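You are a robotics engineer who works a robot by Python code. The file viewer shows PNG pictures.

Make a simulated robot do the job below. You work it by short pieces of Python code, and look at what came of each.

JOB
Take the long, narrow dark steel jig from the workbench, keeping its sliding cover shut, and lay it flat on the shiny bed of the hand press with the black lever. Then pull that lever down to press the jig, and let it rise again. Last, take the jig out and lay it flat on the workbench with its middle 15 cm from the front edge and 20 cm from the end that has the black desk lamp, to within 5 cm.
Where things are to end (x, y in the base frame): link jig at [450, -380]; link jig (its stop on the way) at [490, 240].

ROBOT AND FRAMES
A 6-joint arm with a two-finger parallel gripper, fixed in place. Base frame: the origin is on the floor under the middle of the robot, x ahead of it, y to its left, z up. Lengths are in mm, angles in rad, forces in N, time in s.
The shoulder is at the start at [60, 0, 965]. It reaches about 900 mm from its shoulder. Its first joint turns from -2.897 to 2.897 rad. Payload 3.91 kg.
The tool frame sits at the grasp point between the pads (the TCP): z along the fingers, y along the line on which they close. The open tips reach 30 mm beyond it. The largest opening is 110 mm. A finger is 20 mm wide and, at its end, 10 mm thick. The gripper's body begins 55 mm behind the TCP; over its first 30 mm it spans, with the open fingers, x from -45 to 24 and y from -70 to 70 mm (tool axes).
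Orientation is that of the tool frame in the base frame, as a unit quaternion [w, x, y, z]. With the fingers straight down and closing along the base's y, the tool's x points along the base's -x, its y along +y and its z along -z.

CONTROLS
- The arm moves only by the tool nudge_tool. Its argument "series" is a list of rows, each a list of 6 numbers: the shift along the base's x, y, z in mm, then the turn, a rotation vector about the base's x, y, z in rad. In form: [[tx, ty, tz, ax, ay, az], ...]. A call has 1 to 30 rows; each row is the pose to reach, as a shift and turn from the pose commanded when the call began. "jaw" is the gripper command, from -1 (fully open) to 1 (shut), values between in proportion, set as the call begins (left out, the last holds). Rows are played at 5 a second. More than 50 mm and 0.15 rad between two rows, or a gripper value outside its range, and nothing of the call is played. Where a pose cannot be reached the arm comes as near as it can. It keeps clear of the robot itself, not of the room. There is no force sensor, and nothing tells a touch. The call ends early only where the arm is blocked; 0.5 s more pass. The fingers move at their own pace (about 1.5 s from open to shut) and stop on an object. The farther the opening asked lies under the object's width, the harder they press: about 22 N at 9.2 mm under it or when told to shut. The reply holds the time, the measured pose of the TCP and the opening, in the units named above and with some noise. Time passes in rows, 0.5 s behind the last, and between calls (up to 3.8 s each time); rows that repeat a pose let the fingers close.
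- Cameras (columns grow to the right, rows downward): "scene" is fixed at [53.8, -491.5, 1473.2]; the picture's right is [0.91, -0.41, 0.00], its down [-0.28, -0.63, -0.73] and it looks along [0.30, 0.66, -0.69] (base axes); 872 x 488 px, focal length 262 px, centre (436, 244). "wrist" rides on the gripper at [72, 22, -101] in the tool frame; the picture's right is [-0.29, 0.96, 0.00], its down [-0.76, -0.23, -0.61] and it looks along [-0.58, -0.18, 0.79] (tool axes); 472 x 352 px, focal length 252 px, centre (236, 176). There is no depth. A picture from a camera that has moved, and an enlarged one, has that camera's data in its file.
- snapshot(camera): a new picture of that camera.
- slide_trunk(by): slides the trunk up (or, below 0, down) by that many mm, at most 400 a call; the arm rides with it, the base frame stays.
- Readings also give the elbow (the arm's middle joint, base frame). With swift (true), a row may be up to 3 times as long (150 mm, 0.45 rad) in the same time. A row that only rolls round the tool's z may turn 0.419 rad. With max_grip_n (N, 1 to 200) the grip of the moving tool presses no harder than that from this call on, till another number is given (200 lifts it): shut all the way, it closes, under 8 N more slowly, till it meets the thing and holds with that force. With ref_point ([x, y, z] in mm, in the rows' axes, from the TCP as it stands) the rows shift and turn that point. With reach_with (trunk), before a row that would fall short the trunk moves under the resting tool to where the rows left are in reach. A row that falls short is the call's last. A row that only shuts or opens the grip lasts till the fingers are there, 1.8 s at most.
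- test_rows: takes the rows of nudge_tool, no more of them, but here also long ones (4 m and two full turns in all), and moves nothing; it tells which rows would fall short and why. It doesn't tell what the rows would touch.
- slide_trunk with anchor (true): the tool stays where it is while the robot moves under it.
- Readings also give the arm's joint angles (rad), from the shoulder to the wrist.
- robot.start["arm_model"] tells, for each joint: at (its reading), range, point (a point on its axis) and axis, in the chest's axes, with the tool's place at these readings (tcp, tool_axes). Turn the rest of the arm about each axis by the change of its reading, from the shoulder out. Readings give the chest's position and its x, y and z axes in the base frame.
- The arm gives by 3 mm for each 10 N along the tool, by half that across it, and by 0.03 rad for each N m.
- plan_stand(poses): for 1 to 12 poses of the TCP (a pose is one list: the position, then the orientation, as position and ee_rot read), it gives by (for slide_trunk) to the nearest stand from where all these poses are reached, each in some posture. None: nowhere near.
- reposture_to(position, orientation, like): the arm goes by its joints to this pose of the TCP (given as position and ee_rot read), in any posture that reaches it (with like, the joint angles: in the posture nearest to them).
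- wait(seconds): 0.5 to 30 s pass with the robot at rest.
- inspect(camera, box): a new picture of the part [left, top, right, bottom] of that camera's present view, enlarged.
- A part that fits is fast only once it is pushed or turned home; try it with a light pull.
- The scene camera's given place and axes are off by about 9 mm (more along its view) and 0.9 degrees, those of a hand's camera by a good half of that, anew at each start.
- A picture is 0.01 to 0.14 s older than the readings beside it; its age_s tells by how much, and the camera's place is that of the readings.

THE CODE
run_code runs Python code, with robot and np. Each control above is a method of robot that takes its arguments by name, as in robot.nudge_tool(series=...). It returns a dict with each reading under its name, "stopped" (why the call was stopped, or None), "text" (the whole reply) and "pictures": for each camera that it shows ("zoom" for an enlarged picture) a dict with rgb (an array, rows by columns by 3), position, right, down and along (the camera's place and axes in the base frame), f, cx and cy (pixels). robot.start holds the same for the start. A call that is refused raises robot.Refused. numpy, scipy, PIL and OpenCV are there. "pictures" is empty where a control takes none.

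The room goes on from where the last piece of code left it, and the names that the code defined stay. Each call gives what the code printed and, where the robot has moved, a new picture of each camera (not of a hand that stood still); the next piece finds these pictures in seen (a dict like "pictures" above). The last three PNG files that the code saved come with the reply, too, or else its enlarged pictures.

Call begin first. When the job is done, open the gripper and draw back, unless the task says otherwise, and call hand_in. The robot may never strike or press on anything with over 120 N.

Request:
begin()

```text
The code runs in /workdir/runs/start0.
t: 0.0
position: [437.6, 39.1, 1232.2]
ee_rot: [0.0, 0.001, 1.0, 0.0]
width: 109.9
joint angles: [-0.101, 0.251, 0.0, 0.885, 0.0, 2.004, 0.101]
elbow: [122.0, 5.9, 1326.9]
trunk travel left (down, up): [-405.0, 185.0]
chest position: [-0.2, -0.6, 965.4]
chest axes: [[1.0, 0.0, -0.0004], [0.0, 1.0, -0.0005], [0.0004, 0.0005, 1.0]]
at 0 s; pictures: scene, wrist
```

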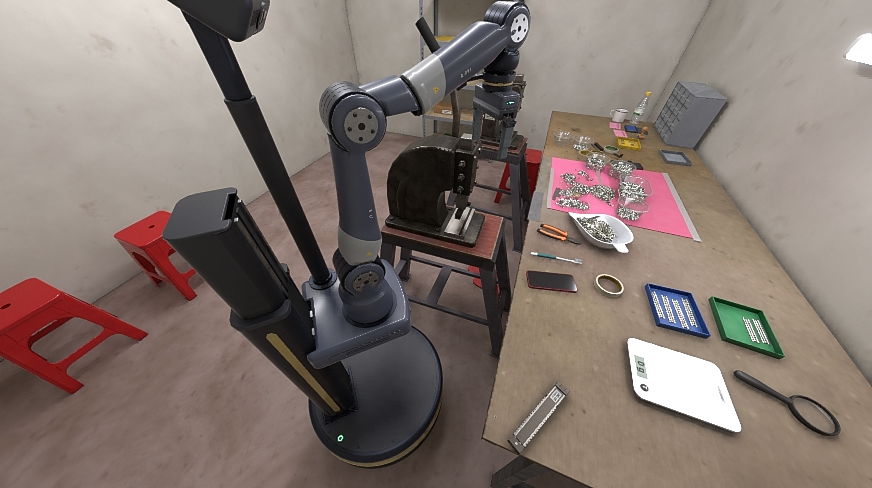

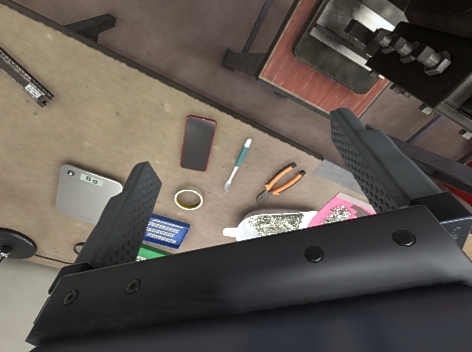

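```python
print(robot.start.keys())
print(robot.start['arm_model'])
print(robot.start['text'])
for k,v in robot.start['pictures'].items():
    print(k,{a:b for a,b in v.items() if a!='rgb'})
r=robot.inspect(camera='scene',box=[480,360,600,470])
r=robot.inspect(camera='scene',box=[370,100,550,270])
r=robot.inspect(camera='scene',box=[380,0,560,160])
```

```text
dict_keys(['stopped', 'text', 't', 'position', 'ee_rot', 'width', 'joint angles', 'elbow', 'trunk travel left (down, up)', 'chest position', 'chest axes', 'pictures', 'arm_model'])
{'at': [-0.10053, 0.2522, 0.0, 0.88558, 0.0, 2.00364, 0.10071], 'range': [[-2.86234, 2.86234], [-1.46608, 2.05949], [0.0, 0.0], [0.03491, 2.6529], [-2.86234, 2.86234], [-2.00713, 2.00713], [-3.00197, 3.00197]], 'point': [[59.7, -0.4, -165.4], [59.6, -0.5, 0.2], [86.6, 2.2, 105.9], [120.9, 5.5, 360.2], [230.5, 16.6, 378.1], [436.8, 37.3, 474.1], [436.8, 37.4, 404.1]], 'axis': [[0.0004, 0.0005, -1.0], [-0.1004, 0.9949, 0.0005], [0.0, 0.0, 0.0], [-0.1004, 0.9949, 0.0005], [0.9029, 0.0909, 0.42], [-0.1004, 0.995, 0.0004], [0.0005, 0.0005, -1.0]], 'slides': [False, False, False, False, False, False, False], 'tcp': [436.9, 37.4, 269.1], 'tool_axes': [[-1.0, 0.0001, -0.0005], [0.0001, 1.0, 0.0005], [0.0005, 0.0005, -1.0]]}
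t: 0.0
position: [437.6, 39.1, 1232.2]
ee_rot: [0.0, 0.001, 1.0, 0.0]
width: 109.9
joint angles: [-0.101, 0.251, 0.0, 0.885, 0.0, 2.004, 0.101]
elbow: [122.0, 5.9, 1326.9]
trunk travel left (down, up): [-405.0, 185.0]
chest position: [-0.2, -0.6, 965.4]
chest axes: [[1.0, 0.0, -0.0004], [0.0, 1.0, -0.0005], [0.0004, 0.0005, 1.0]]
scene {'position': array([  53.8, -491.5, 1473.2]), 'right': array([ 0.9132, -0.4075,  0.    ]), 'down': array([-0.2803, -0.6281, -0.7259]), 'along': array([ 0.2958,  0.6629, -0.6878]), 'f': 261.7, 'cx': 436.0, 'cy': 244.0, 'age_s': 0.119}
wrist {'position': array([ 367.7,   59.6, 1335.7]), 'right': array([0.2914, 0.9566, 0.0011]), 'down': array([ 0.7595, -0.232 ,  0.6077]), 'along': array([ 0.5816, -0.1763, -0.7941]), 'f': 252.2, 'cx': 236.0, 'cy': 176.0, 'age_s': 0.126}
at 0 s; pictures: 002_zoom.png, 003_zoom.png, 004_zoom.png
```

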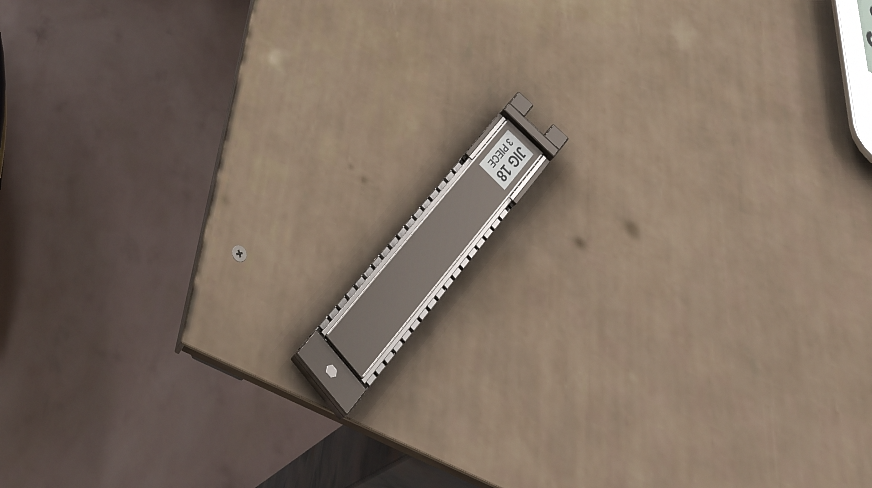

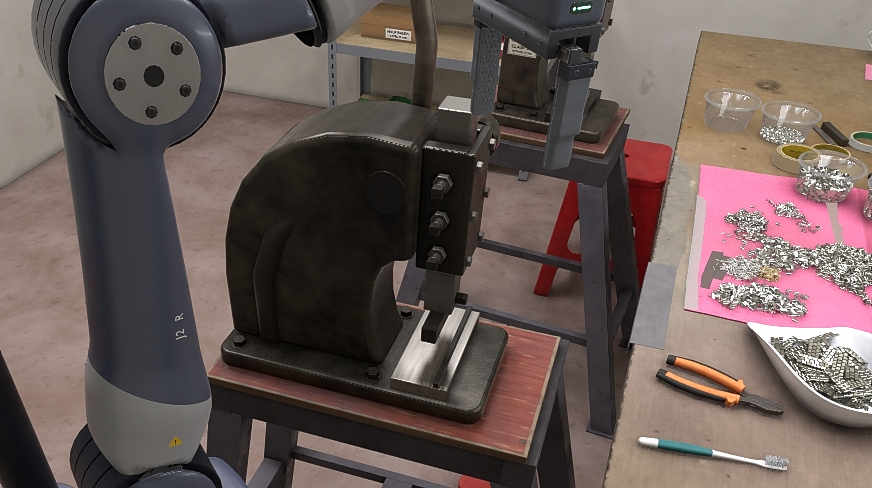

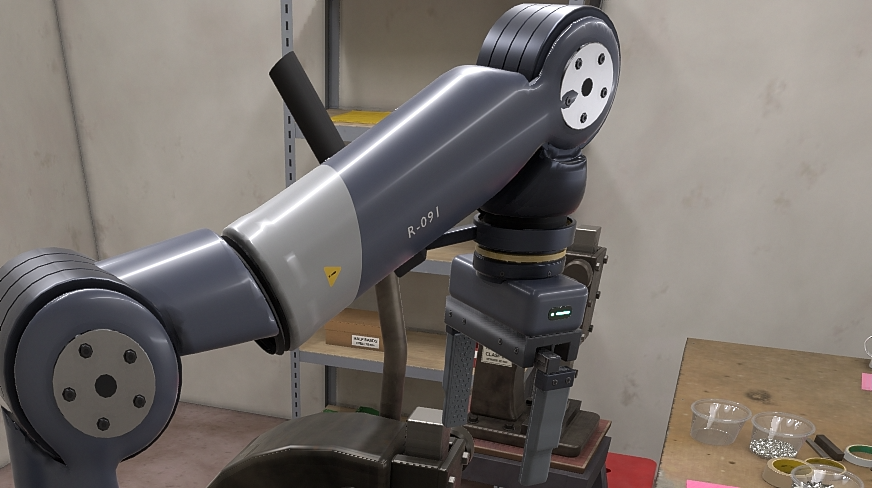

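```python
from PIL import Image, ImageDraw
from scipy.spatial.transform import Rotation as Rot
np.set_printoptions(precision=3,suppress=True)
def ray(p,u,v):
    d=np.array(p['along'])+np.array(p['right'])*(u-p['cx'])/p['f']+np.array(p['down'])*(v-p['cy'])/p['f']
    return np.array(p['position'],float),d/np.linalg.norm(d)
def atz(p,u,v,z):
    o,d=ray(p,u,v); return o+d*(z-o[2])/d[2]
def proj(p,X):
    d=np.array(X,float)-p['position']; a=d@p['along']
    return np.array([p['cx']+p['f']*(d@p['right'])/a,p['cy']+p['f']*(d@p['down'])/a])
def tri(*obs):
    A=np.zeros((3,3));b=np.zeros(3)
    for p,u,v in obs:
        o,d=ray(p,u,v);M=np.eye(3)-np.outer(d,d);A+=M;b+=M@o
    X=np.linalg.solve(A,b)
    return X,[np.round(proj(p,X)-[u,v],1) for p,u,v in obs]
S0=robot.start['pictures']['scene'];W0=robot.start['pictures']['wrist']
print('phone',tri((S0,552,281),(W0,198,143)))
print('tape',tri((S0,609,285),(W0,188,199)))
print('jig end',tri((S0,560,389),(W0,45,99)))
print('brush',tri((S0,531,253),(W0,249,140)))
r=robot.inspect(camera='wrist',box=[236,0,472,176])
r=robot.inspect(camera='scene',box=[425,185,495,255])
print({a:b for a,b in r['pictures']['zoom'].items() if a!='rgb'})
Zbed=r['pictures']['zoom']
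```

```text
phone (array([ 658.248, -133.043,  752.866]), [array([ 0.5, -0.2]), array([ 0. , -0.6])])
tape (array([ 819.903, -230.228,  764.298]), [array([ 1.9, -1. ]), array([ 0. , -2.2])])
jig end (array([ 434.459, -415.325,  767.328]), [array([ 3.7, -0.6]), array([-0.4, -4.1])])
brush (array([678.439,   0.937, 761.958]), [array([ 1.7, -0.7]), array([ 0.2, -2.6])])
{'position': array([  53.8, -491.5, 1473.2]), 'right': array([ 0.913, -0.407,  0.   ]), 'down': array([-0.28 , -0.628, -0.726]), 'along': array([ 0.296,  0.663, -0.688]), 'f': 1824.1, 'cx': 268.7, 'cy': 411.3, 'age_s': 0.119}
at 0 s; pictures: 005_zoom.png, 006_zoom.png
```

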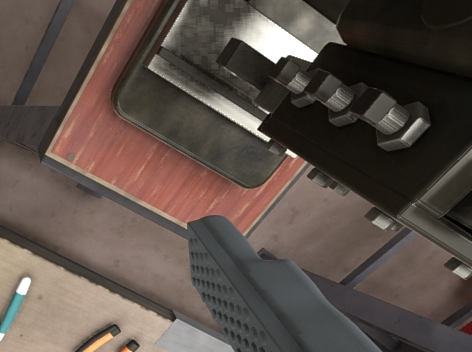

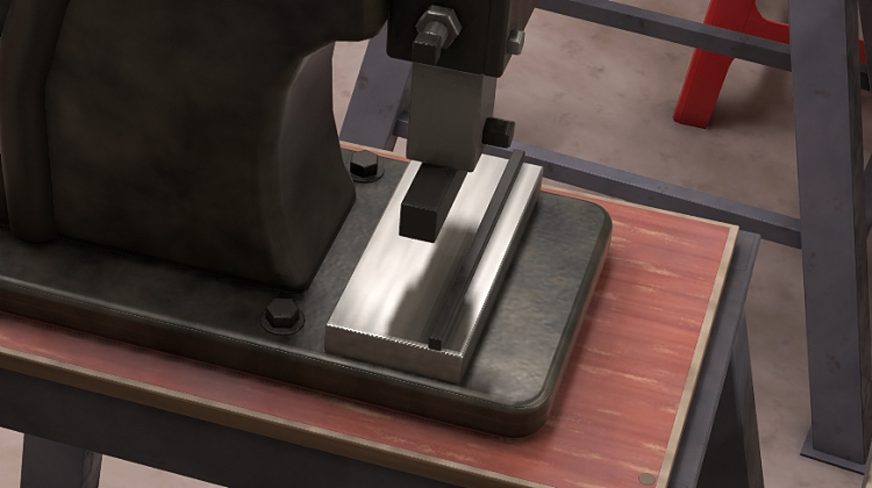

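```python
Zw=seen.get('zoom') if isinstance(seen,dict) else None
for n,(u,v) in dict(corner=(482,438),edge1=(540,190),edge0=(510,310),end=(580,488),jigA=(515,446),jigB=(562,387),lamp=(860,50)).items():
    print(n,atz(S0,u,v,755))
print(proj(S0,[450,-380,755]))
def wz(u,v): return (236+u/2,v/2)
print('table corner',tri((Zbed,737,226),(W0,*wz(216,240))))
print('table corner',tri((S0,370+530/2.87*1,100+470/2.87),(W0,*wz(45,155))))
print('bed corner',tri((Zbed,464,355),(W0,*wz(147,68))))
print('bed corner far',tri((Zbed,543,167),(W0,*wz(295,155))))
print('punch',tri((Zbed,436,210),(W0,*wz(216,62))))
for z in (780,800,820):
    print(z,[atz(Zbed,u,v,z) for u,v in [(327,326),(464,355),(543,167)]])
```

```text
corner [ 199.4   -417.884  755.   ]
edge1 [1010.32   350.242  755.   ]
edge0 [ 452.4   -170.474  755.   ]
end [ 336.398 -568.838  755.   ]
jigA [ 258.143 -459.81   755.   ]
jigB [ 439.448 -409.715  755.   ]
lamp [9568.999 1755.401  755.   ]
[556.853 373.975]
table corner (array([706.723, 237.754, 753.395]), [array([-2.7,  0.7]), array([-0.2,  0.7])])
table corner (array([616.972, -17.633, 767.393]), [array([-31.7,  -4.4]), array([-23.3,  41.4])])
bed corner (array([480.984, 177.054, 774.62 ]), [array([ 9.1, -0.3]), array([ 0.9, -3. ])])
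bed corner far (array([612.641, 318.082, 775.43 ]), [array([ 4.2, -0.5]), array([ 0.5, -1.3])])
punch (array([477.682, 216.894, 852.004]), [array([ 8.3, -0. ]), array([ 1.2, -3.1])])
780 [array([412.239, 228.621, 780.   ]), array([472.832, 173.844, 780.   ]), array([606.246, 313.397, 780.   ])]
800 [array([401.897, 207.844, 800.   ]), array([460.742, 154.647, 800.   ]), array([590.307, 290.175, 800.   ])]
820 [array([391.556, 187.067, 820.   ]), array([448.652, 135.451, 820.   ]), array([574.368, 266.952, 820.   ])]
at 0 s; pictures: none, as the robot has not moved
```

```python
def q2R(q): return Rot.from_quat([q[1],q[2],q[3],q[0]]).as_matrix()
def R2q(R):
    q=Rot.from_matrix(R).as_quat(); return [q[3],q[0],q[1],q[2]]
cmdP=np.array([437.6,39.1,1232.2]); cmdR=np.diag([-1.,1,-1])
last=robot.start
def show(r):
    print('t',r['t'],'pos',r['position'],'q',r['ee_rot'],'w',r['width'],'J',r['joint angles'],'elbow',r['elbow'],'chest',r['chest position'],'stopped',r['stopped'])
def mkrows(wps,step=40,astep=0.12):
    rows=[];p0=cmdP.copy();R0=cmdR.copy()
    for P,R in wps:
        P=np.array(P,float); R=R0 if R is None else R
        rv=Rot.from_matrix(R@R0.T).as_rotvec()
        n=max(1,int(np.ceil(max(np.linalg.norm(P-p0)/step,np.linalg.norm(rv)/astep))))
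        for i in range(1,n+1):
            rows.append((p0+(P-p0)*i/n,Rot.from_rotvec(rv*i/n).as_matrix()@R0))
        p0,R0=P,R
    return rows
def rel(rows): return [[float(x) for x in list(P-cmdP)+list(Rot.from_matrix(R@cmdR.T).as_rotvec())] for P,R in rows]
def play(rows,**kw):
    global cmdP,cmdR,last
    for i in range(0,len(rows),30):
        ch=rows[i:i+30]
        r=robot.nudge_tool(series=rel(ch),**kw); last=r
        cmdP,cmdR=ch[-1][0].copy(),ch[-1][1].copy()
        err=np.array(r['position'])-cmdP; aerr=Rot.from_matrix(q2R(r['ee_rot'])@cmdR.T).as_rotvec()
        if r['stopped'] or np.linalg.norm(err)>15:
            print('!!',r['text']); break
    show(r); print('err',err,aerr)
    return r
def go(*wps,step=40,astep=0.12,**kw): return play(mkrows(wps,step,astep),**kw)
def test(*wps):
    rows=mkrows(wps,1e5,3)
    r=robot.test_rows(series=rel(rows)); print(r['text']); return r
def RZ(a): return Rot.from_euler('z',a,degrees=True).as_matrix()
def toolR(yaw,tilt=0,roll=0):
    # yaw: heading (deg) of the tool's -x when upright; tilt: fingers swung from down toward that heading
    return RZ(yaw)@Rot.from_euler('y',-tilt,degrees=True).as_matrix()@np.diag([-1.,1,-1])@RZ(roll)
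print(toolR(45,30))
test(([380,20,1200],toolR(55,25)))
```

```text
[[-0.612 -0.707  0.354]
 [-0.612  0.707  0.354]
 [-0.5    0.    -0.866]]
every row is in reach
at 0 s; pictures: scene, wrist
```

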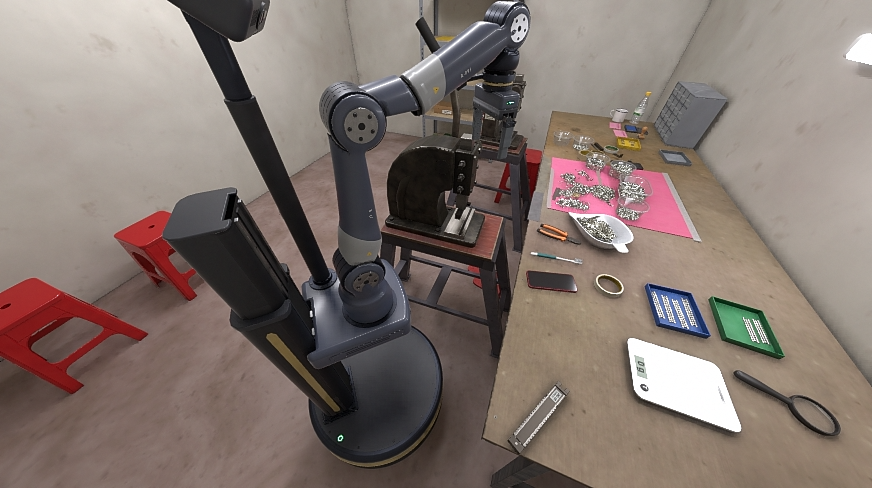

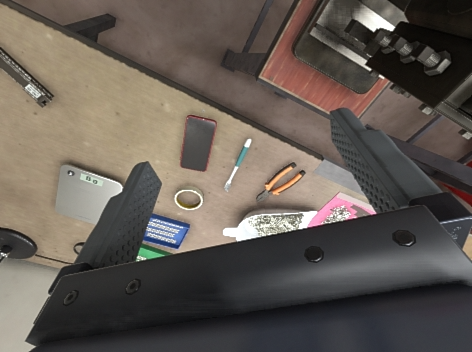

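```python
wps=(([480,-60,1230],toolR(40,10)),([540,-40,1130],toolR(110,45)))
r=test(*wps)
if 'every row' in r['text']: r=go(*wps)
```

```text
would fall short: row 2 (row 2: joint 5 at its end (1 is at the shoulder); short by 27.0 mm and 0.332 rad; the last pose is in reach with the trunk moved by 100.0 mm; with reach_with the robot looks for a place from which the rows are in reach)
at 0 s; pictures: scene, wrist
```

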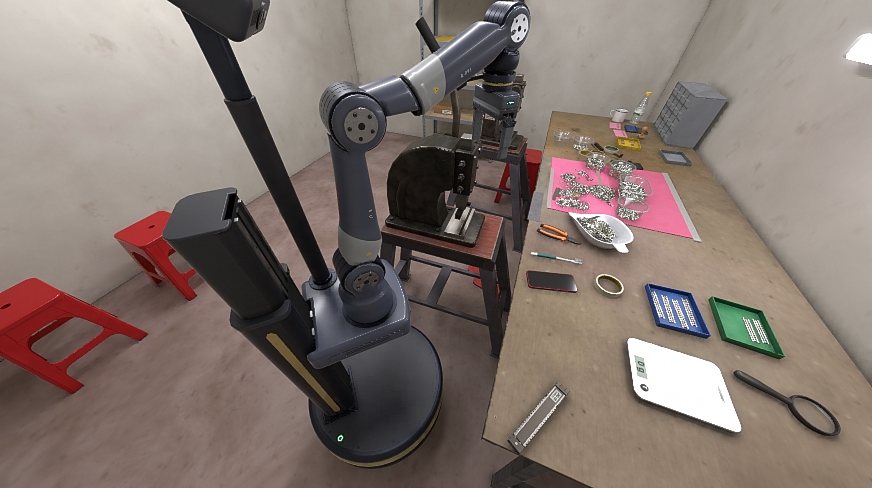

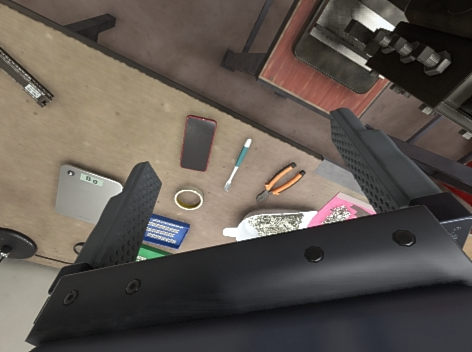

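```python
from scipy.optimize import least_squares
AM=robot.start['arm_model']
q0=np.array(AM['at']);PT=np.array(AM['point']);AX=np.array(AM['axis']);RG=np.array(AM['range'])
IDX=[0,1,3,4,5,6]
def fk(q,cz=965.4,pts=False):
    R=np.eye(3);t=np.zeros(3);out=[]
    for i in IDX:
        out.append(R@PT[i]+t+[0,0,cz])
        Ri=Rot.from_rotvec(AX[i]/np.linalg.norm(AX[i])*(q[i]-q0[i])).as_matrix()
        t=R@(PT[i]-Ri@PT[i])+t;R=R@Ri
    P=R@np.array(AM['tcp'])+t+[0,0,cz];Rt=R@np.array(AM['tool_axes']).T
    return (P,Rt,out) if pts else (P,Rt)
def ik(P,R,cz,seed=None):
    seed=np.array(last['joint angles'] if seed is None else seed,float)
    def f(x):
        q=np.zeros(7);q[IDX]=x;p,r=fk(q,cz)
        return np.r_[(p-P)/100,Rot.from_matrix(r@R.T).as_rotvec()]
    s=least_squares(f,np.clip(seed[IDX],RG[IDX,0]+1e-3,RG[IDX,1]-1e-3),bounds=(RG[IDX,0],RG[IDX,1]))
    q=np.zeros(7);q[IDX]=s.x
    return q,np.linalg.norm(s.fun)
print(fk(q0))
for cz in (965,1065,1140):
    print(cz,ik(np.array([540,-40,1130]),toolR(110,45),cz), ik(np.array([480,-60,1230]),toolR(40,10),cz))
r=robot.slide_trunk(by=150,anchor=True);last=r;show(r)
wps=(([480,-60,1230],toolR(40,10)),([540,-40,1130],toolR(110,45)))
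r=test(*wps)
if 'every row' in r['text']: r=go(*wps)
```

```text
(array([ 436.9,   37.4, 1234.5]), array([[-1.   ,  0.   ,  0.001],
       [ 0.   ,  1.   ,  0.001],
       [-0.001,  0.001, -1.   ]]))
965 (array([ 0.333,  0.66 ,  0.   ,  0.804,  0.707,  2.007, -2.01 ]), np.float64(0.1130231214825067)) (array([ 0.206,  0.312,  0.   ,  0.834,  0.143,  1.884, -0.852]), np.float64(2.0824841727464153e-11))
1065 (array([ 0.32 ,  0.762,  0.   ,  0.943,  0.63 ,  1.918, -2.168]), np.float64(1.40571026156875e-09)) (array([ 0.206,  0.26 ,  0.   ,  1.201,  0.136,  1.572, -0.897]), np.float64(6.50106579595634e-10))
1140 (array([ 0.32 ,  0.83 ,  0.   ,  1.057,  0.601,  1.769, -2.278]), np.float64(5.539158467126266e-15)) (array([ 0.206,  0.278,  0.   ,  1.403,  0.14 ,  1.355, -0.927]), np.float64(4.867353364576155e-14))
t 2.9 pos [437.5, 38.7, 1232.1] q [0.0, 0.001, 1.0, -0.001] w 109.9 J [-0.101, 0.204, 0.0, 1.395, 0.0, 1.545, 0.101] elbow [103.8, 3.3, 1475.9] chest [0.5, 2.0, 1115.9] stopped None
every row is in reach
t 7.6 pos [538.4, -41.3, 1132.8] q [-0.219, 0.757, -0.531, -0.313] w 109.9 J [0.325, 0.796, 0.0, 1.03, 0.607, 1.82, -2.244] elbow [287.4, -74.6, 1390.9] chest [1.0, 1.5, 1115.9] stopped None
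err [-1.6 -1.3  2.8] [-0.002  0.    -0.001]
at 8 s; pictures: scene, wrist
```

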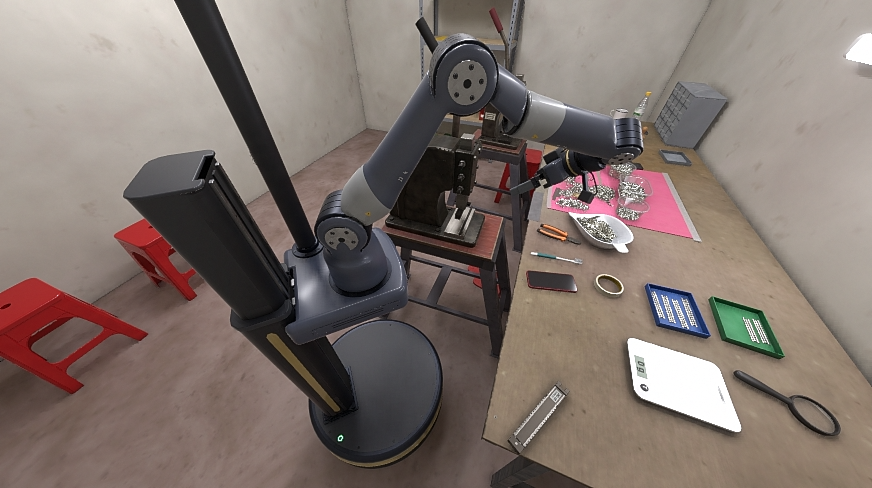

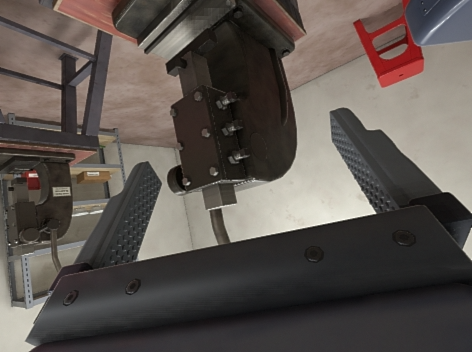

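```python
V={}
V['p1']=seen['wrist']
def zoomw(box,cam='wrist'):
    return robot.inspect(camera=cam,box=box)['pictures']['zoom']
def save(p,name,s=2,rot=0):
    im=Image.fromarray(np.asarray(p['rgb']).astype('uint8')); im=im.resize((int(im.width*s),int(im.height*s)),Image.LANCZOS)
    if rot: im=im.rotate(rot,expand=True)
    im.save(name)
V['p1z']=zoomw([120,0,340,250])
wps=(([540,-40,1200],toolR(110,80)),)
r=test(*wps)
if 'every row' in r['text']: 
    r=go(*wps); V['p2']=robot.snapshot(camera='wrist')['pictures']['wrist']
    save(V['p2'],'a.png')
save(V['p1z'],'b.png',1.5)
```

```text
would fall short: row 1 (row 1: joint 5 at its end (1 is at the shoulder); short by 41.0 mm and 0.349 rad; no clear posture reaches the last pose from here; it does with the tool turned by [0.017, -0.035, -0.262] rad about the base axes; with reach_with the robot looks for a place from which the rows are in reach)
at 8 s; pictures: scene, wrist, b.png
```

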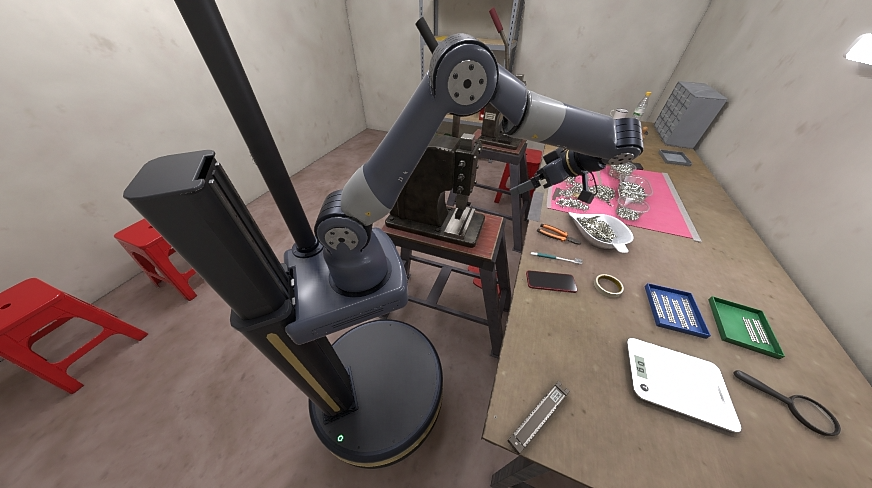

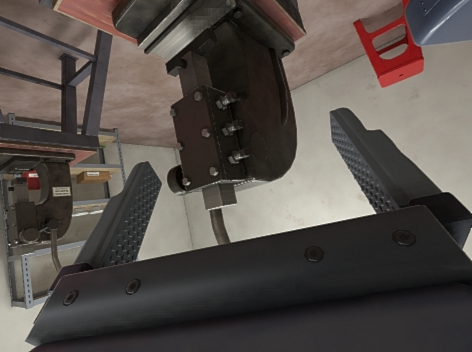

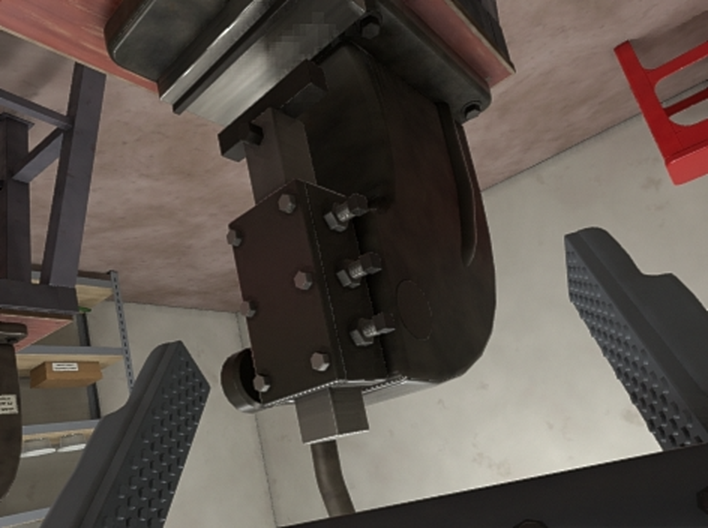

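```python
for P,yaw,t in [([600,20,1230],90,75),([580,0,1230],85,80),([620,50,1250],85,80),([560,20,1250],85,75)]:
    print(P,yaw,t,ik(np.array(P),toolR(yaw,t),1116))
wps=(([560,20,1250],toolR(85,75)),)
r=test(*wps)
if 'every row' in r['text']: 
    r=go(*wps); V['p2']=robot.snapshot(camera='wrist')['pictures']['wrist']
    save(V['p2'],'a.png')
```

```text
[600, 20, 1230] 90 75 (array([ 0.317,  0.826,  0.   ,  0.963,  1.237,  1.811, -1.872]), np.float64(1.835130285010232e-09))
[580, 0, 1230] 85 80 (array([ 0.38 ,  0.769,  0.   ,  1.119,  1.308,  1.788, -1.942]), np.float64(1.1005440968631693e-10))
[620, 50, 1250] 85 80 (array([ 0.271,  0.808,  0.   ,  0.987,  1.357,  1.707, -1.825]), np.float64(1.869134167788898e-15))
[560, 20, 1250] 85 75 (array([ 0.351,  0.659,  0.   ,  1.185,  1.243,  1.744, -1.907]), np.float64(6.896855671601511e-16))
every row is in reach
t 9.3 pos [560.3, 18.5, 1251.1] q [0.449, -0.536, 0.584, 0.414] w 109.9 J [0.356, 0.656, 0.0, 1.178, 1.244, 1.756, -1.899] elbow [246.9, -68.3, 1422.7] chest [1.0, 1.5, 1115.9] stopped None
err [ 0.3 -1.5  1.1] [0.004 0.002 0.003]
at 9 s; pictures: scene, wrist, a.png
```

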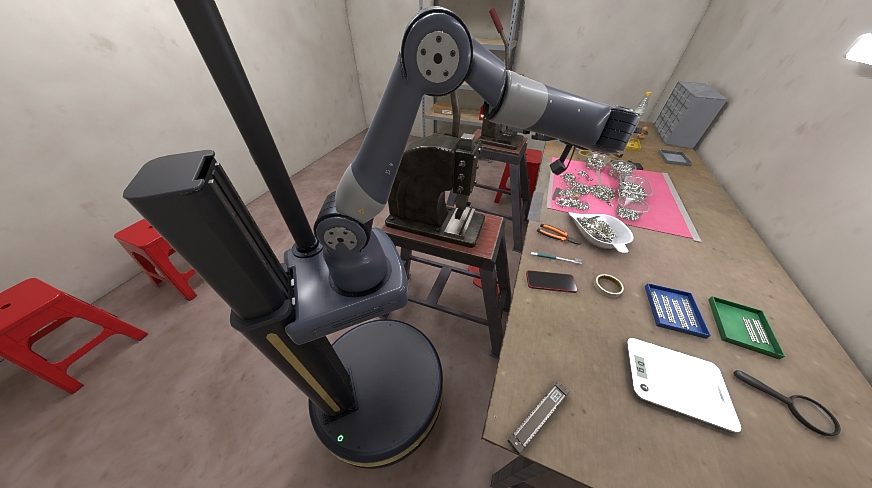

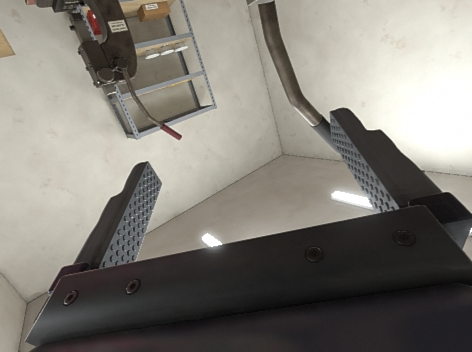

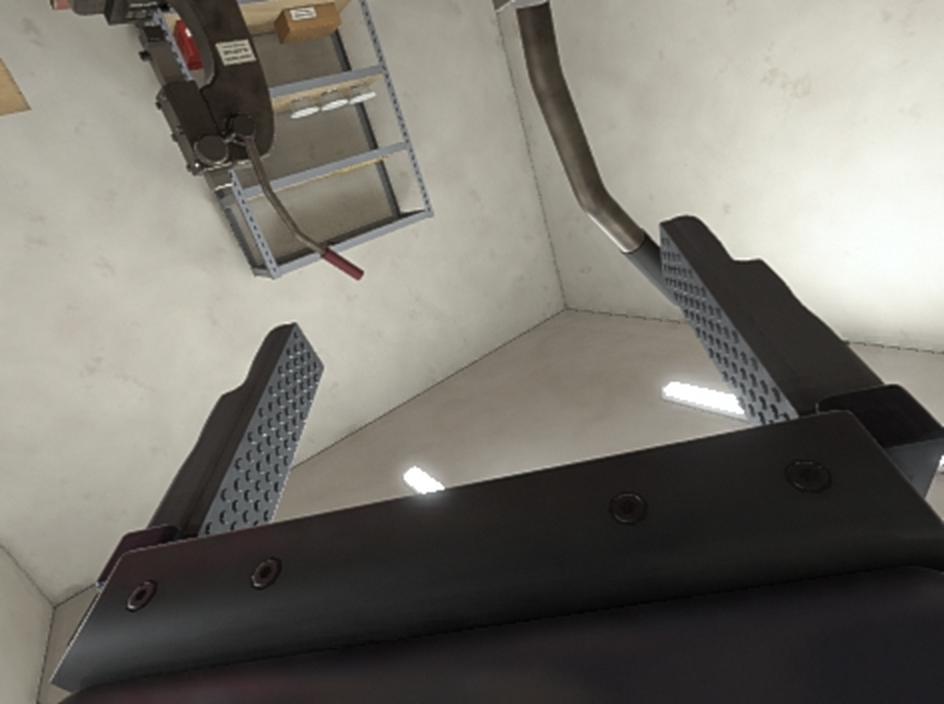

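```python
V['p2z']=zoomw([60,0,200,150])
for P,yaw,t in [([560,60,1280],100,68),([580,80,1280],102,65)]:
    print(P,yaw,t,ik(np.array(P),toolR(yaw,t),1116))
wps=(([570,80,1270],toolR(101,66)),)
r=test(*wps)
if 'every row' in r['text']: 
    r=go(*wps); V['p3']=robot.snapshot(camera='wrist')['pictures']['wrist']
    save(V['p3'],'a.png')
save(V['p2z'],'b.png',1.5,180)
```

```text
[560, 60, 1280] 100 68 (array([ 0.233,  0.713,  0.   ,  0.931,  1.131,  1.917, -1.802]), np.float64(1.5856559172282712e-14))
[580, 80, 1280] 102 65 (array([ 0.179,  0.772,  0.   ,  0.804,  1.102,  1.919, -1.746]), np.float64(5.558652848415738e-15))
every row is in reach
t 10.2 pos [569.1, 79.1, 1271.1] q [-0.346, 0.645, -0.537, -0.42] w 109.9 J [0.19, 0.731, 0.0, 0.902, 1.103, 1.888, -1.785] elbow [279.9, -41.0, 1406.4] chest [1.0, 0.7, 1115.7] stopped None
err [-0.9 -0.9  1.1] [-0.002  0.004 -0.007]
at 10 s; pictures: scene, wrist, a.png, b.png
```

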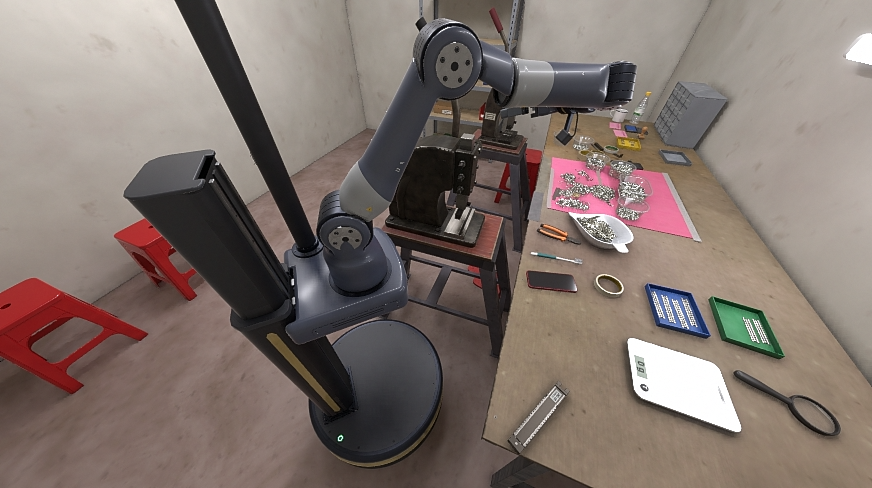

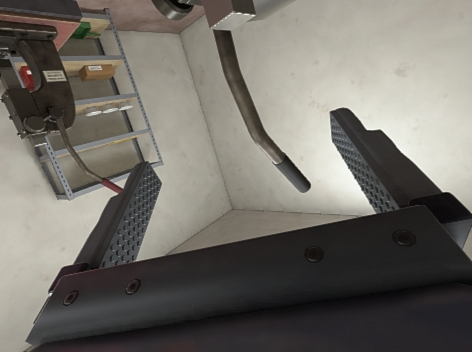

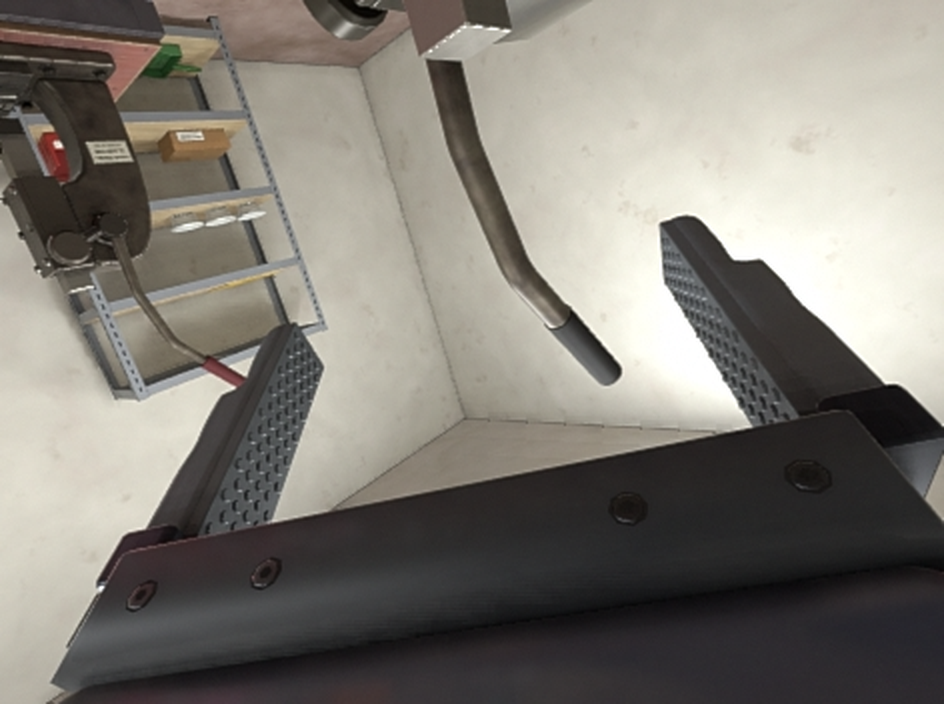

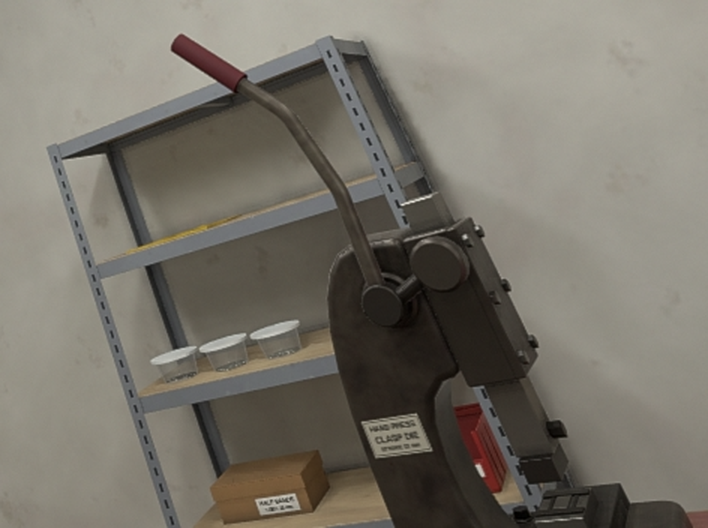

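```python
V['p3z']=zoomw([200,80,340,200])
print('handle end',tri((S0,419.8,19.7),(V['p3'],305,188)))
print('handle start',tri((S0,327+335/3.05,160/3.05),(V['p3'],279.5,158.5),(V['p2'],317,120)))
print('cw',tri((V['p1z'],240,382),(V['p3'],170,2)))
print('ram top',tri((V['p1z'],305,443),(V['p3'],210,28.5)),tri((V['p1z'],368,429),(V['p3'],232,12)))
save(V['p3z'],'a.png',1.5)
```

```text
handle end (array([ 431.49 ,  473.6  , 1422.089]), [array([ 0.1, -0.2]), array([ 0.1, -0.3])])
handle start (array([ 476.866,  450.485, 1340.784]), [array([-0.1,  0.4]), array([-1. ,  0.3]), array([1. , 0.2])])
cw (array([ 559.567,   52.742, 1199.643]), [array([-26.7,  12.4]), array([ 43.8, -24.7])])
ram top (array([ 545.742,    7.35 , 1223.957]), [array([-46.3,  22.1]), array([111.1, -68.3])]) (array([ 533.522,  -10.343, 1221.469]), [array([-74.2,  39.3]), array([ 255.9, -211.8])])
at 10 s; pictures: a.png
```

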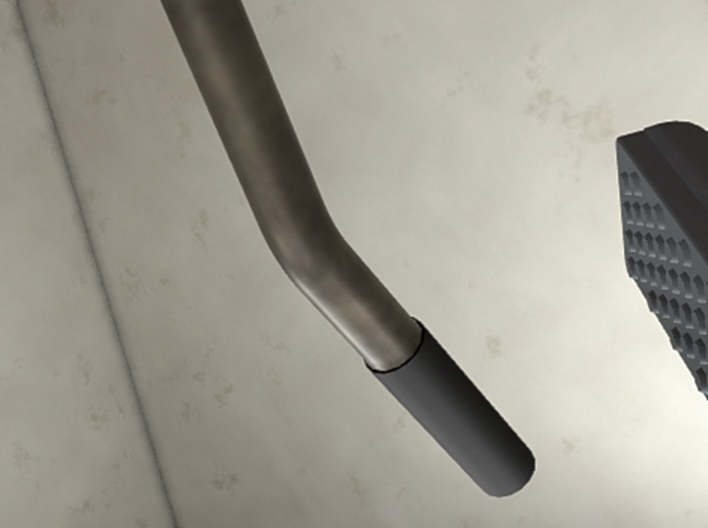

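```python
CAMP=np.array([72,22,-101.]);CR=np.array([-0.2914,0.9566,0]);CD=np.array([-0.7595,-0.232,-0.6077]);CA=np.array([-0.5816,-0.1763,0.7941])
def camof(P,R): return dict(position=P+R@CAMP,right=R@CR,down=R@CD,along=R@CA,f=252.2,cx=236,cy=176)
hub=np.array([530,390,1030.])
res=[]
for x in range(600,781,30):
  for y in range(160,400,40):
    for z in (1100,1160,1220):
      for yaw in (110,130,150):
        for t in (10,25,40):
            P=np.array([x,y,z*1.]);R=toolR(yaw,t);c=camof(P,R);uv=proj(c,hub)
            if not(60<uv[0]<330 and 30<uv[1]<150): continue
            w=P-205*R[:,2]
            if np.linalg.norm(w-[60,0,1145])>690: continue
            res.append((c['position']@[0.69,0.72,0],x,y,z,yaw,t,uv))
res.sort(key=lambda r:-r[0])
k=0
for r_ in res:
    q,e=ik(np.array(r_[1:4]),toolR(*r_[4:6]),1145)
    if e<1e-4: print(r_,q);k+=1
    if k>12:break
```

```text
(np.float64(641.8351452574619), 600, 360, 1160, 130, 10, array([280.904, 116.246])) [-0.534  1.148  0.     0.217  0.177  1.803 -1.696]
(np.float64(639.7292387945876), 600, 360, 1100, 130, 25, array([286.169, 126.869])) [-0.458  1.198  0.     0.344  0.426  1.698 -1.777]
(np.float64(638.4179727853874), 600, 360, 1100, 130, 40, array([279.659,  96.668])) [-0.394  1.281  0.     0.264  0.678  1.785 -1.79 ]
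(np.float64(615.3028439387504), 600, 280, 1220, 150, 10, array([211.265, 138.261])) [-0.431  1.036  0.     0.252  0.153  1.952 -2.137]
(np.float64(614.5505109540799), 600, 360, 1100, 110, 10, array([316.927, 135.698])) [-0.534  1.082  0.     0.521  0.172  1.507 -1.394]
(np.float64(614.5505109540799), 600, 360, 1160, 110, 10, array([300.081,  96.795])) [-0.534  1.072  0.     0.363  0.172  1.673 -1.365]
(np.float64(613.035145257462), 600, 320, 1160, 130, 10, array([262.651, 144.654])) [-0.48   1.036  0.     0.431  0.172  1.711 -1.768]
(np.float64(610.9292387945875), 600, 320, 1160, 130, 25, array([252.952, 106.828])) [-0.403  1.101  0.     0.356  0.428  1.799 -1.792]
(np.float64(609.6179727853875), 600, 320, 1100, 130, 40, array([254.333, 120.763])) [-0.338  1.202  0.     0.422  0.658  1.758 -1.885]
(np.float64(609.6179727853875), 600, 320, 1160, 130, 40, array([241.924,  65.968])) [-0.338  1.181  0.     0.284  0.684  1.882 -1.783]
(np.float64(606.4505109540798), 630, 320, 1160, 110, 10, array([318.194, 131.181])) [-0.458  1.114  0.     0.282  0.175  1.725 -1.433]
(np.float64(605.9617594924338), 600, 360, 1100, 110, 25, array([311.525, 107.218])) [-0.455  1.063  0.     0.608  0.438  1.436 -1.516]
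(np.float64(605.9617594924338), 600, 360, 1160, 110, 25, array([293.518,  56.779])) [-0.455  1.035  0.     0.481  0.433  1.576 -1.451]
at 10 s; pictures: none, as the robot has not moved
```

```python
wps=(([640,150,1220],toolR(115,35)),([650,250,1170],toolR(125,28)))
for P,R in wps: print(ik(np.array(P),R,1116))
r=test(*wps)
if 'every row' in r['text']: 
    r=go(*wps); V['p4']=robot.snapshot(camera='wrist')['pictures']['wrist']
    save(V['p4'],'a.png')
```

```text
(array([-0.07 ,  1.048,  0.   ,  0.245,  0.632,  2.007, -1.709]), np.float64(0.0007243279207905851))
(array([-0.257,  1.212,  0.   ,  0.035,  0.511,  1.982, -1.727]), np.float64(0.04397969535293664))
would fall short: row 2 (row 2: joint 5 at its end (1 is at the shoulder); short by 47.0 mm and 0.087 rad; no clear posture reaches the last pose from here; it does with the tool turned by [0.262, -0.384, -0.244] rad about the base axes; with reach_with the robot looks for a place from which the rows are in reach)
at 10 s; pictures: scene, wrist
```

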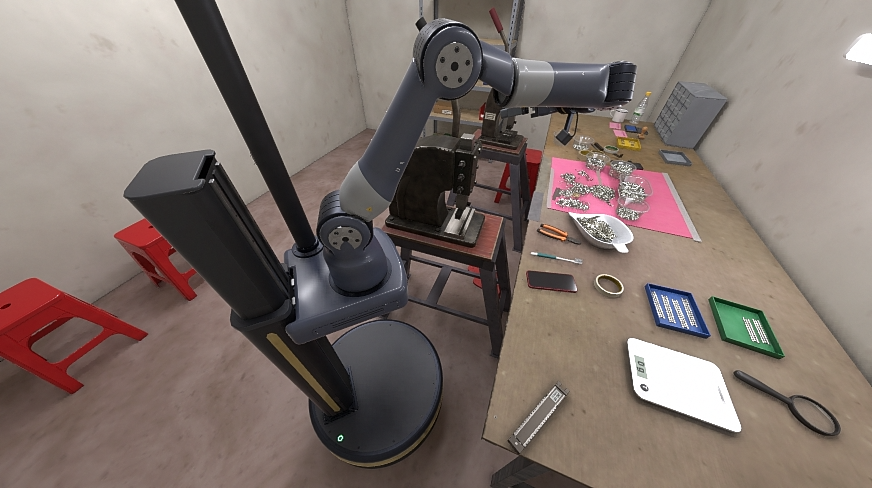

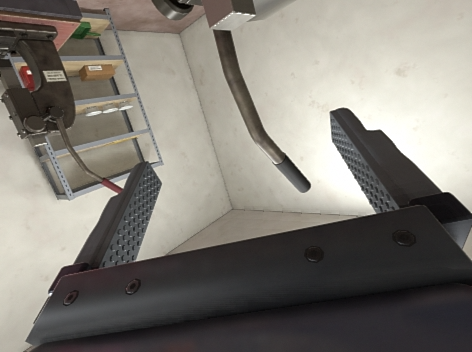

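```python
print('cw',tri((V['p1z'],240/1.5,382/1.5),(V['p3'],170,2)))
print('ram top',tri((V['p1z'],305/1.5,443/1.5),(V['p3'],210,28.5)),tri((V['p1z'],335/1.5,437/1.5),(V['p3'],232,12)),tri((V['p1z'],368/1.5,429/1.5),(V['p3'],255,14)))
def sz2(u,v): # zoom 003 -> scene px
    s=488/170; return (460+(u-436)/s,185+(v-244)/s)
print('boss',tri((V['p1z'],413/1.5,308/1.5),(S0,*sz2(387,191))))
print('bolt',tri((V['p1z'],388/1.5,322/1.5),(S0,*sz2(436,192))))
for P,yaw,t in [([620,240,1160],115,25),([610,260,1170],115,25),([600,280,1180],115,20)]:
    print(P,yaw,t,ik(np.array(P),toolR(yaw,t),1145))
```

```text
cw (array([ 594.635,  375.126, 1056.061]), [array([ 2.2, -0.2]), array([-2.2,  0.3])])
ram top (array([ 548.863,  296.554, 1131.769]), [array([-0.8,  0.1]), array([ 0.9, -0.1])]) (array([ 524.391,  261.731, 1133.574]), [array([ 0.2, -0. ]), array([-0.2,  0. ])]) (array([ 492.762,  292.834, 1131.026]), [array([-0., -0.]), array([ 0.1, -0. ])])
boss (array([ 429.939,  290.701, 1031.942]), [array([ 0. , -0.1]), array([ 0., -0.])])
bolt (array([ 467.549,  233.239, 1052.454]), [array([ 0.5, -2.3]), array([ 0.2, -0.8])])
[620, 240, 1160] 115 25 (array([-0.265,  0.968,  0.   ,  0.606,  0.43 ,  1.641, -1.727]), np.float64(9.546800579366653e-13))
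[610, 260, 1170] 115 25 (array([-0.301,  0.949,  0.   ,  0.611,  0.433,  1.639, -1.689]), np.float64(1.049608612469919e-12))
[600, 280, 1180] 115 20 (array([-0.364,  0.927,  0.   ,  0.601,  0.349,  1.637, -1.624]), np.float64(1.4621341097584037e-11))
at 10 s; pictures: none, as the robot has not moved
```

```python
r=robot.slide_trunk(by=30,anchor=True);last=r;show(r)
wps=(([610,150,1230],toolR(108,35)),([620,250,1190],toolR(115,22)))
for P,R in wps: print(ik(np.array(P),R,1146))
r=test(*wps)
if 'every row' in r['text']: 
    r=go(*wps); V['p4']=robot.snapshot(camera='wrist')['pictures']['wrist']
    save(V['p4'],'a.png')
```

```text
t 11.4 pos [569.4, 79.1, 1270.8] q [-0.345, 0.648, -0.533, -0.422] w 109.9 J [0.19, 0.752, 0.0, 0.953, 1.084, 1.862, -1.859] elbow [280.6, -46.6, 1428.5] chest [1.0, -0.2, 1142.7] stopped None
(array([-0.066,  0.84 ,  0.   ,  0.682,  0.6  ,  1.752, -1.748]), np.float64(5.770417776625218e-14))
(array([-0.296,  0.967,  0.   ,  0.508,  0.384,  1.712, -1.665]), np.float64(3.4309439521712967e-09))
every row is in reach
t 13.5 pos [619.3, 251.4, 1191.4] q [-0.104, 0.827, -0.529, -0.161] w 109.9 J [-0.295, 0.962, 0.0, 0.503, 0.387, 1.721, -1.662] elbow [328.4, 80.0, 1377.7] chest [1.2, 1.9, 1142.8] stopped None
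err [-0.7  1.4  1.4] [ 0.002 -0.001 -0.004]
at 13 s; pictures: scene, wrist, a.png
```

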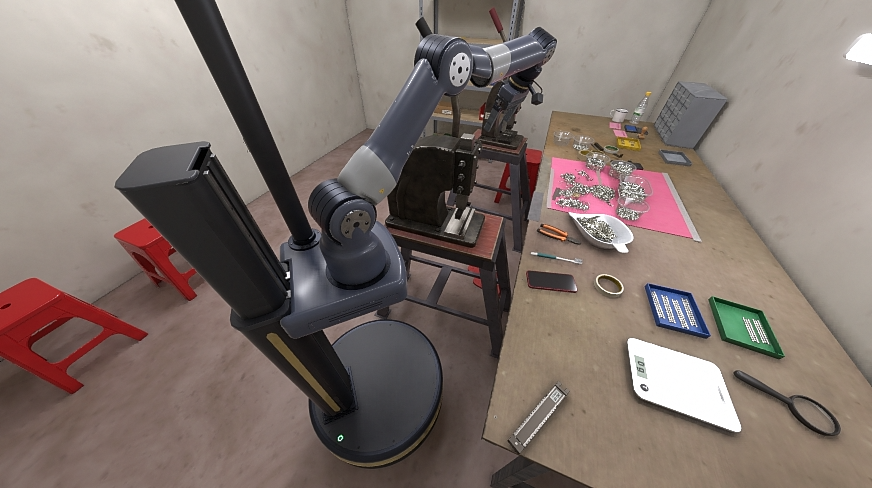

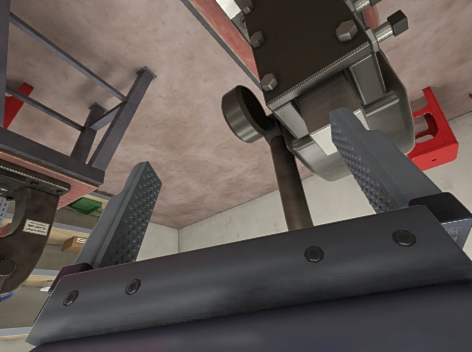

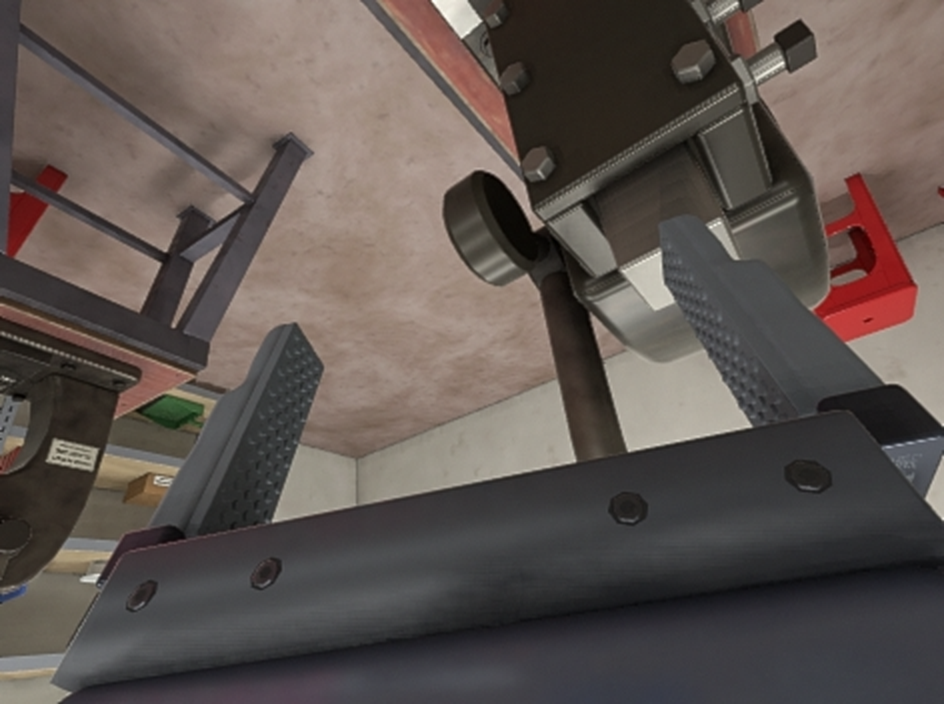

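```python
V['p4z']=zoomw([200,0,420,165]); save(V['p4z'],'a.png',2)
wps=(([620,100,1190],toolR(110,20)),([600,50,1010],toolR(110,20)))
for P,R in wps: print(ik(np.array(P),R,1146))
r=test(*wps)
if 'every row' in r['text']: 
    r=go(*wps); V['p5']=robot.snapshot(camera='wrist')['pictures']['wrist']
    save(V['p5'],'b.png')
```

```text
(array([-0.059,  0.835,  0.   ,  0.738,  0.335,  1.668, -1.844]), np.float64(6.261815279655099e-14))
(array([ 0.027,  0.952,  0.   ,  1.091,  0.341,  1.25 , -2.08 ]), np.float64(6.7870760185599065e-12))
every row is in reach
t 15.8 pos [599.7, 49.8, 1011.1] q [-0.101, 0.807, -0.564, -0.142] w 109.9 J [0.031, 0.937, 0.0, 1.101, 0.344, 1.251, -2.086] elbow [333.4, -9.8, 1382.1] chest [1.2, 1.5, 1142.8] stopped None
err [-0.3 -0.2  1.1] [ 0.002 -0.002  0.001]
at 16 s; pictures: scene, wrist, a.png, b.png
```

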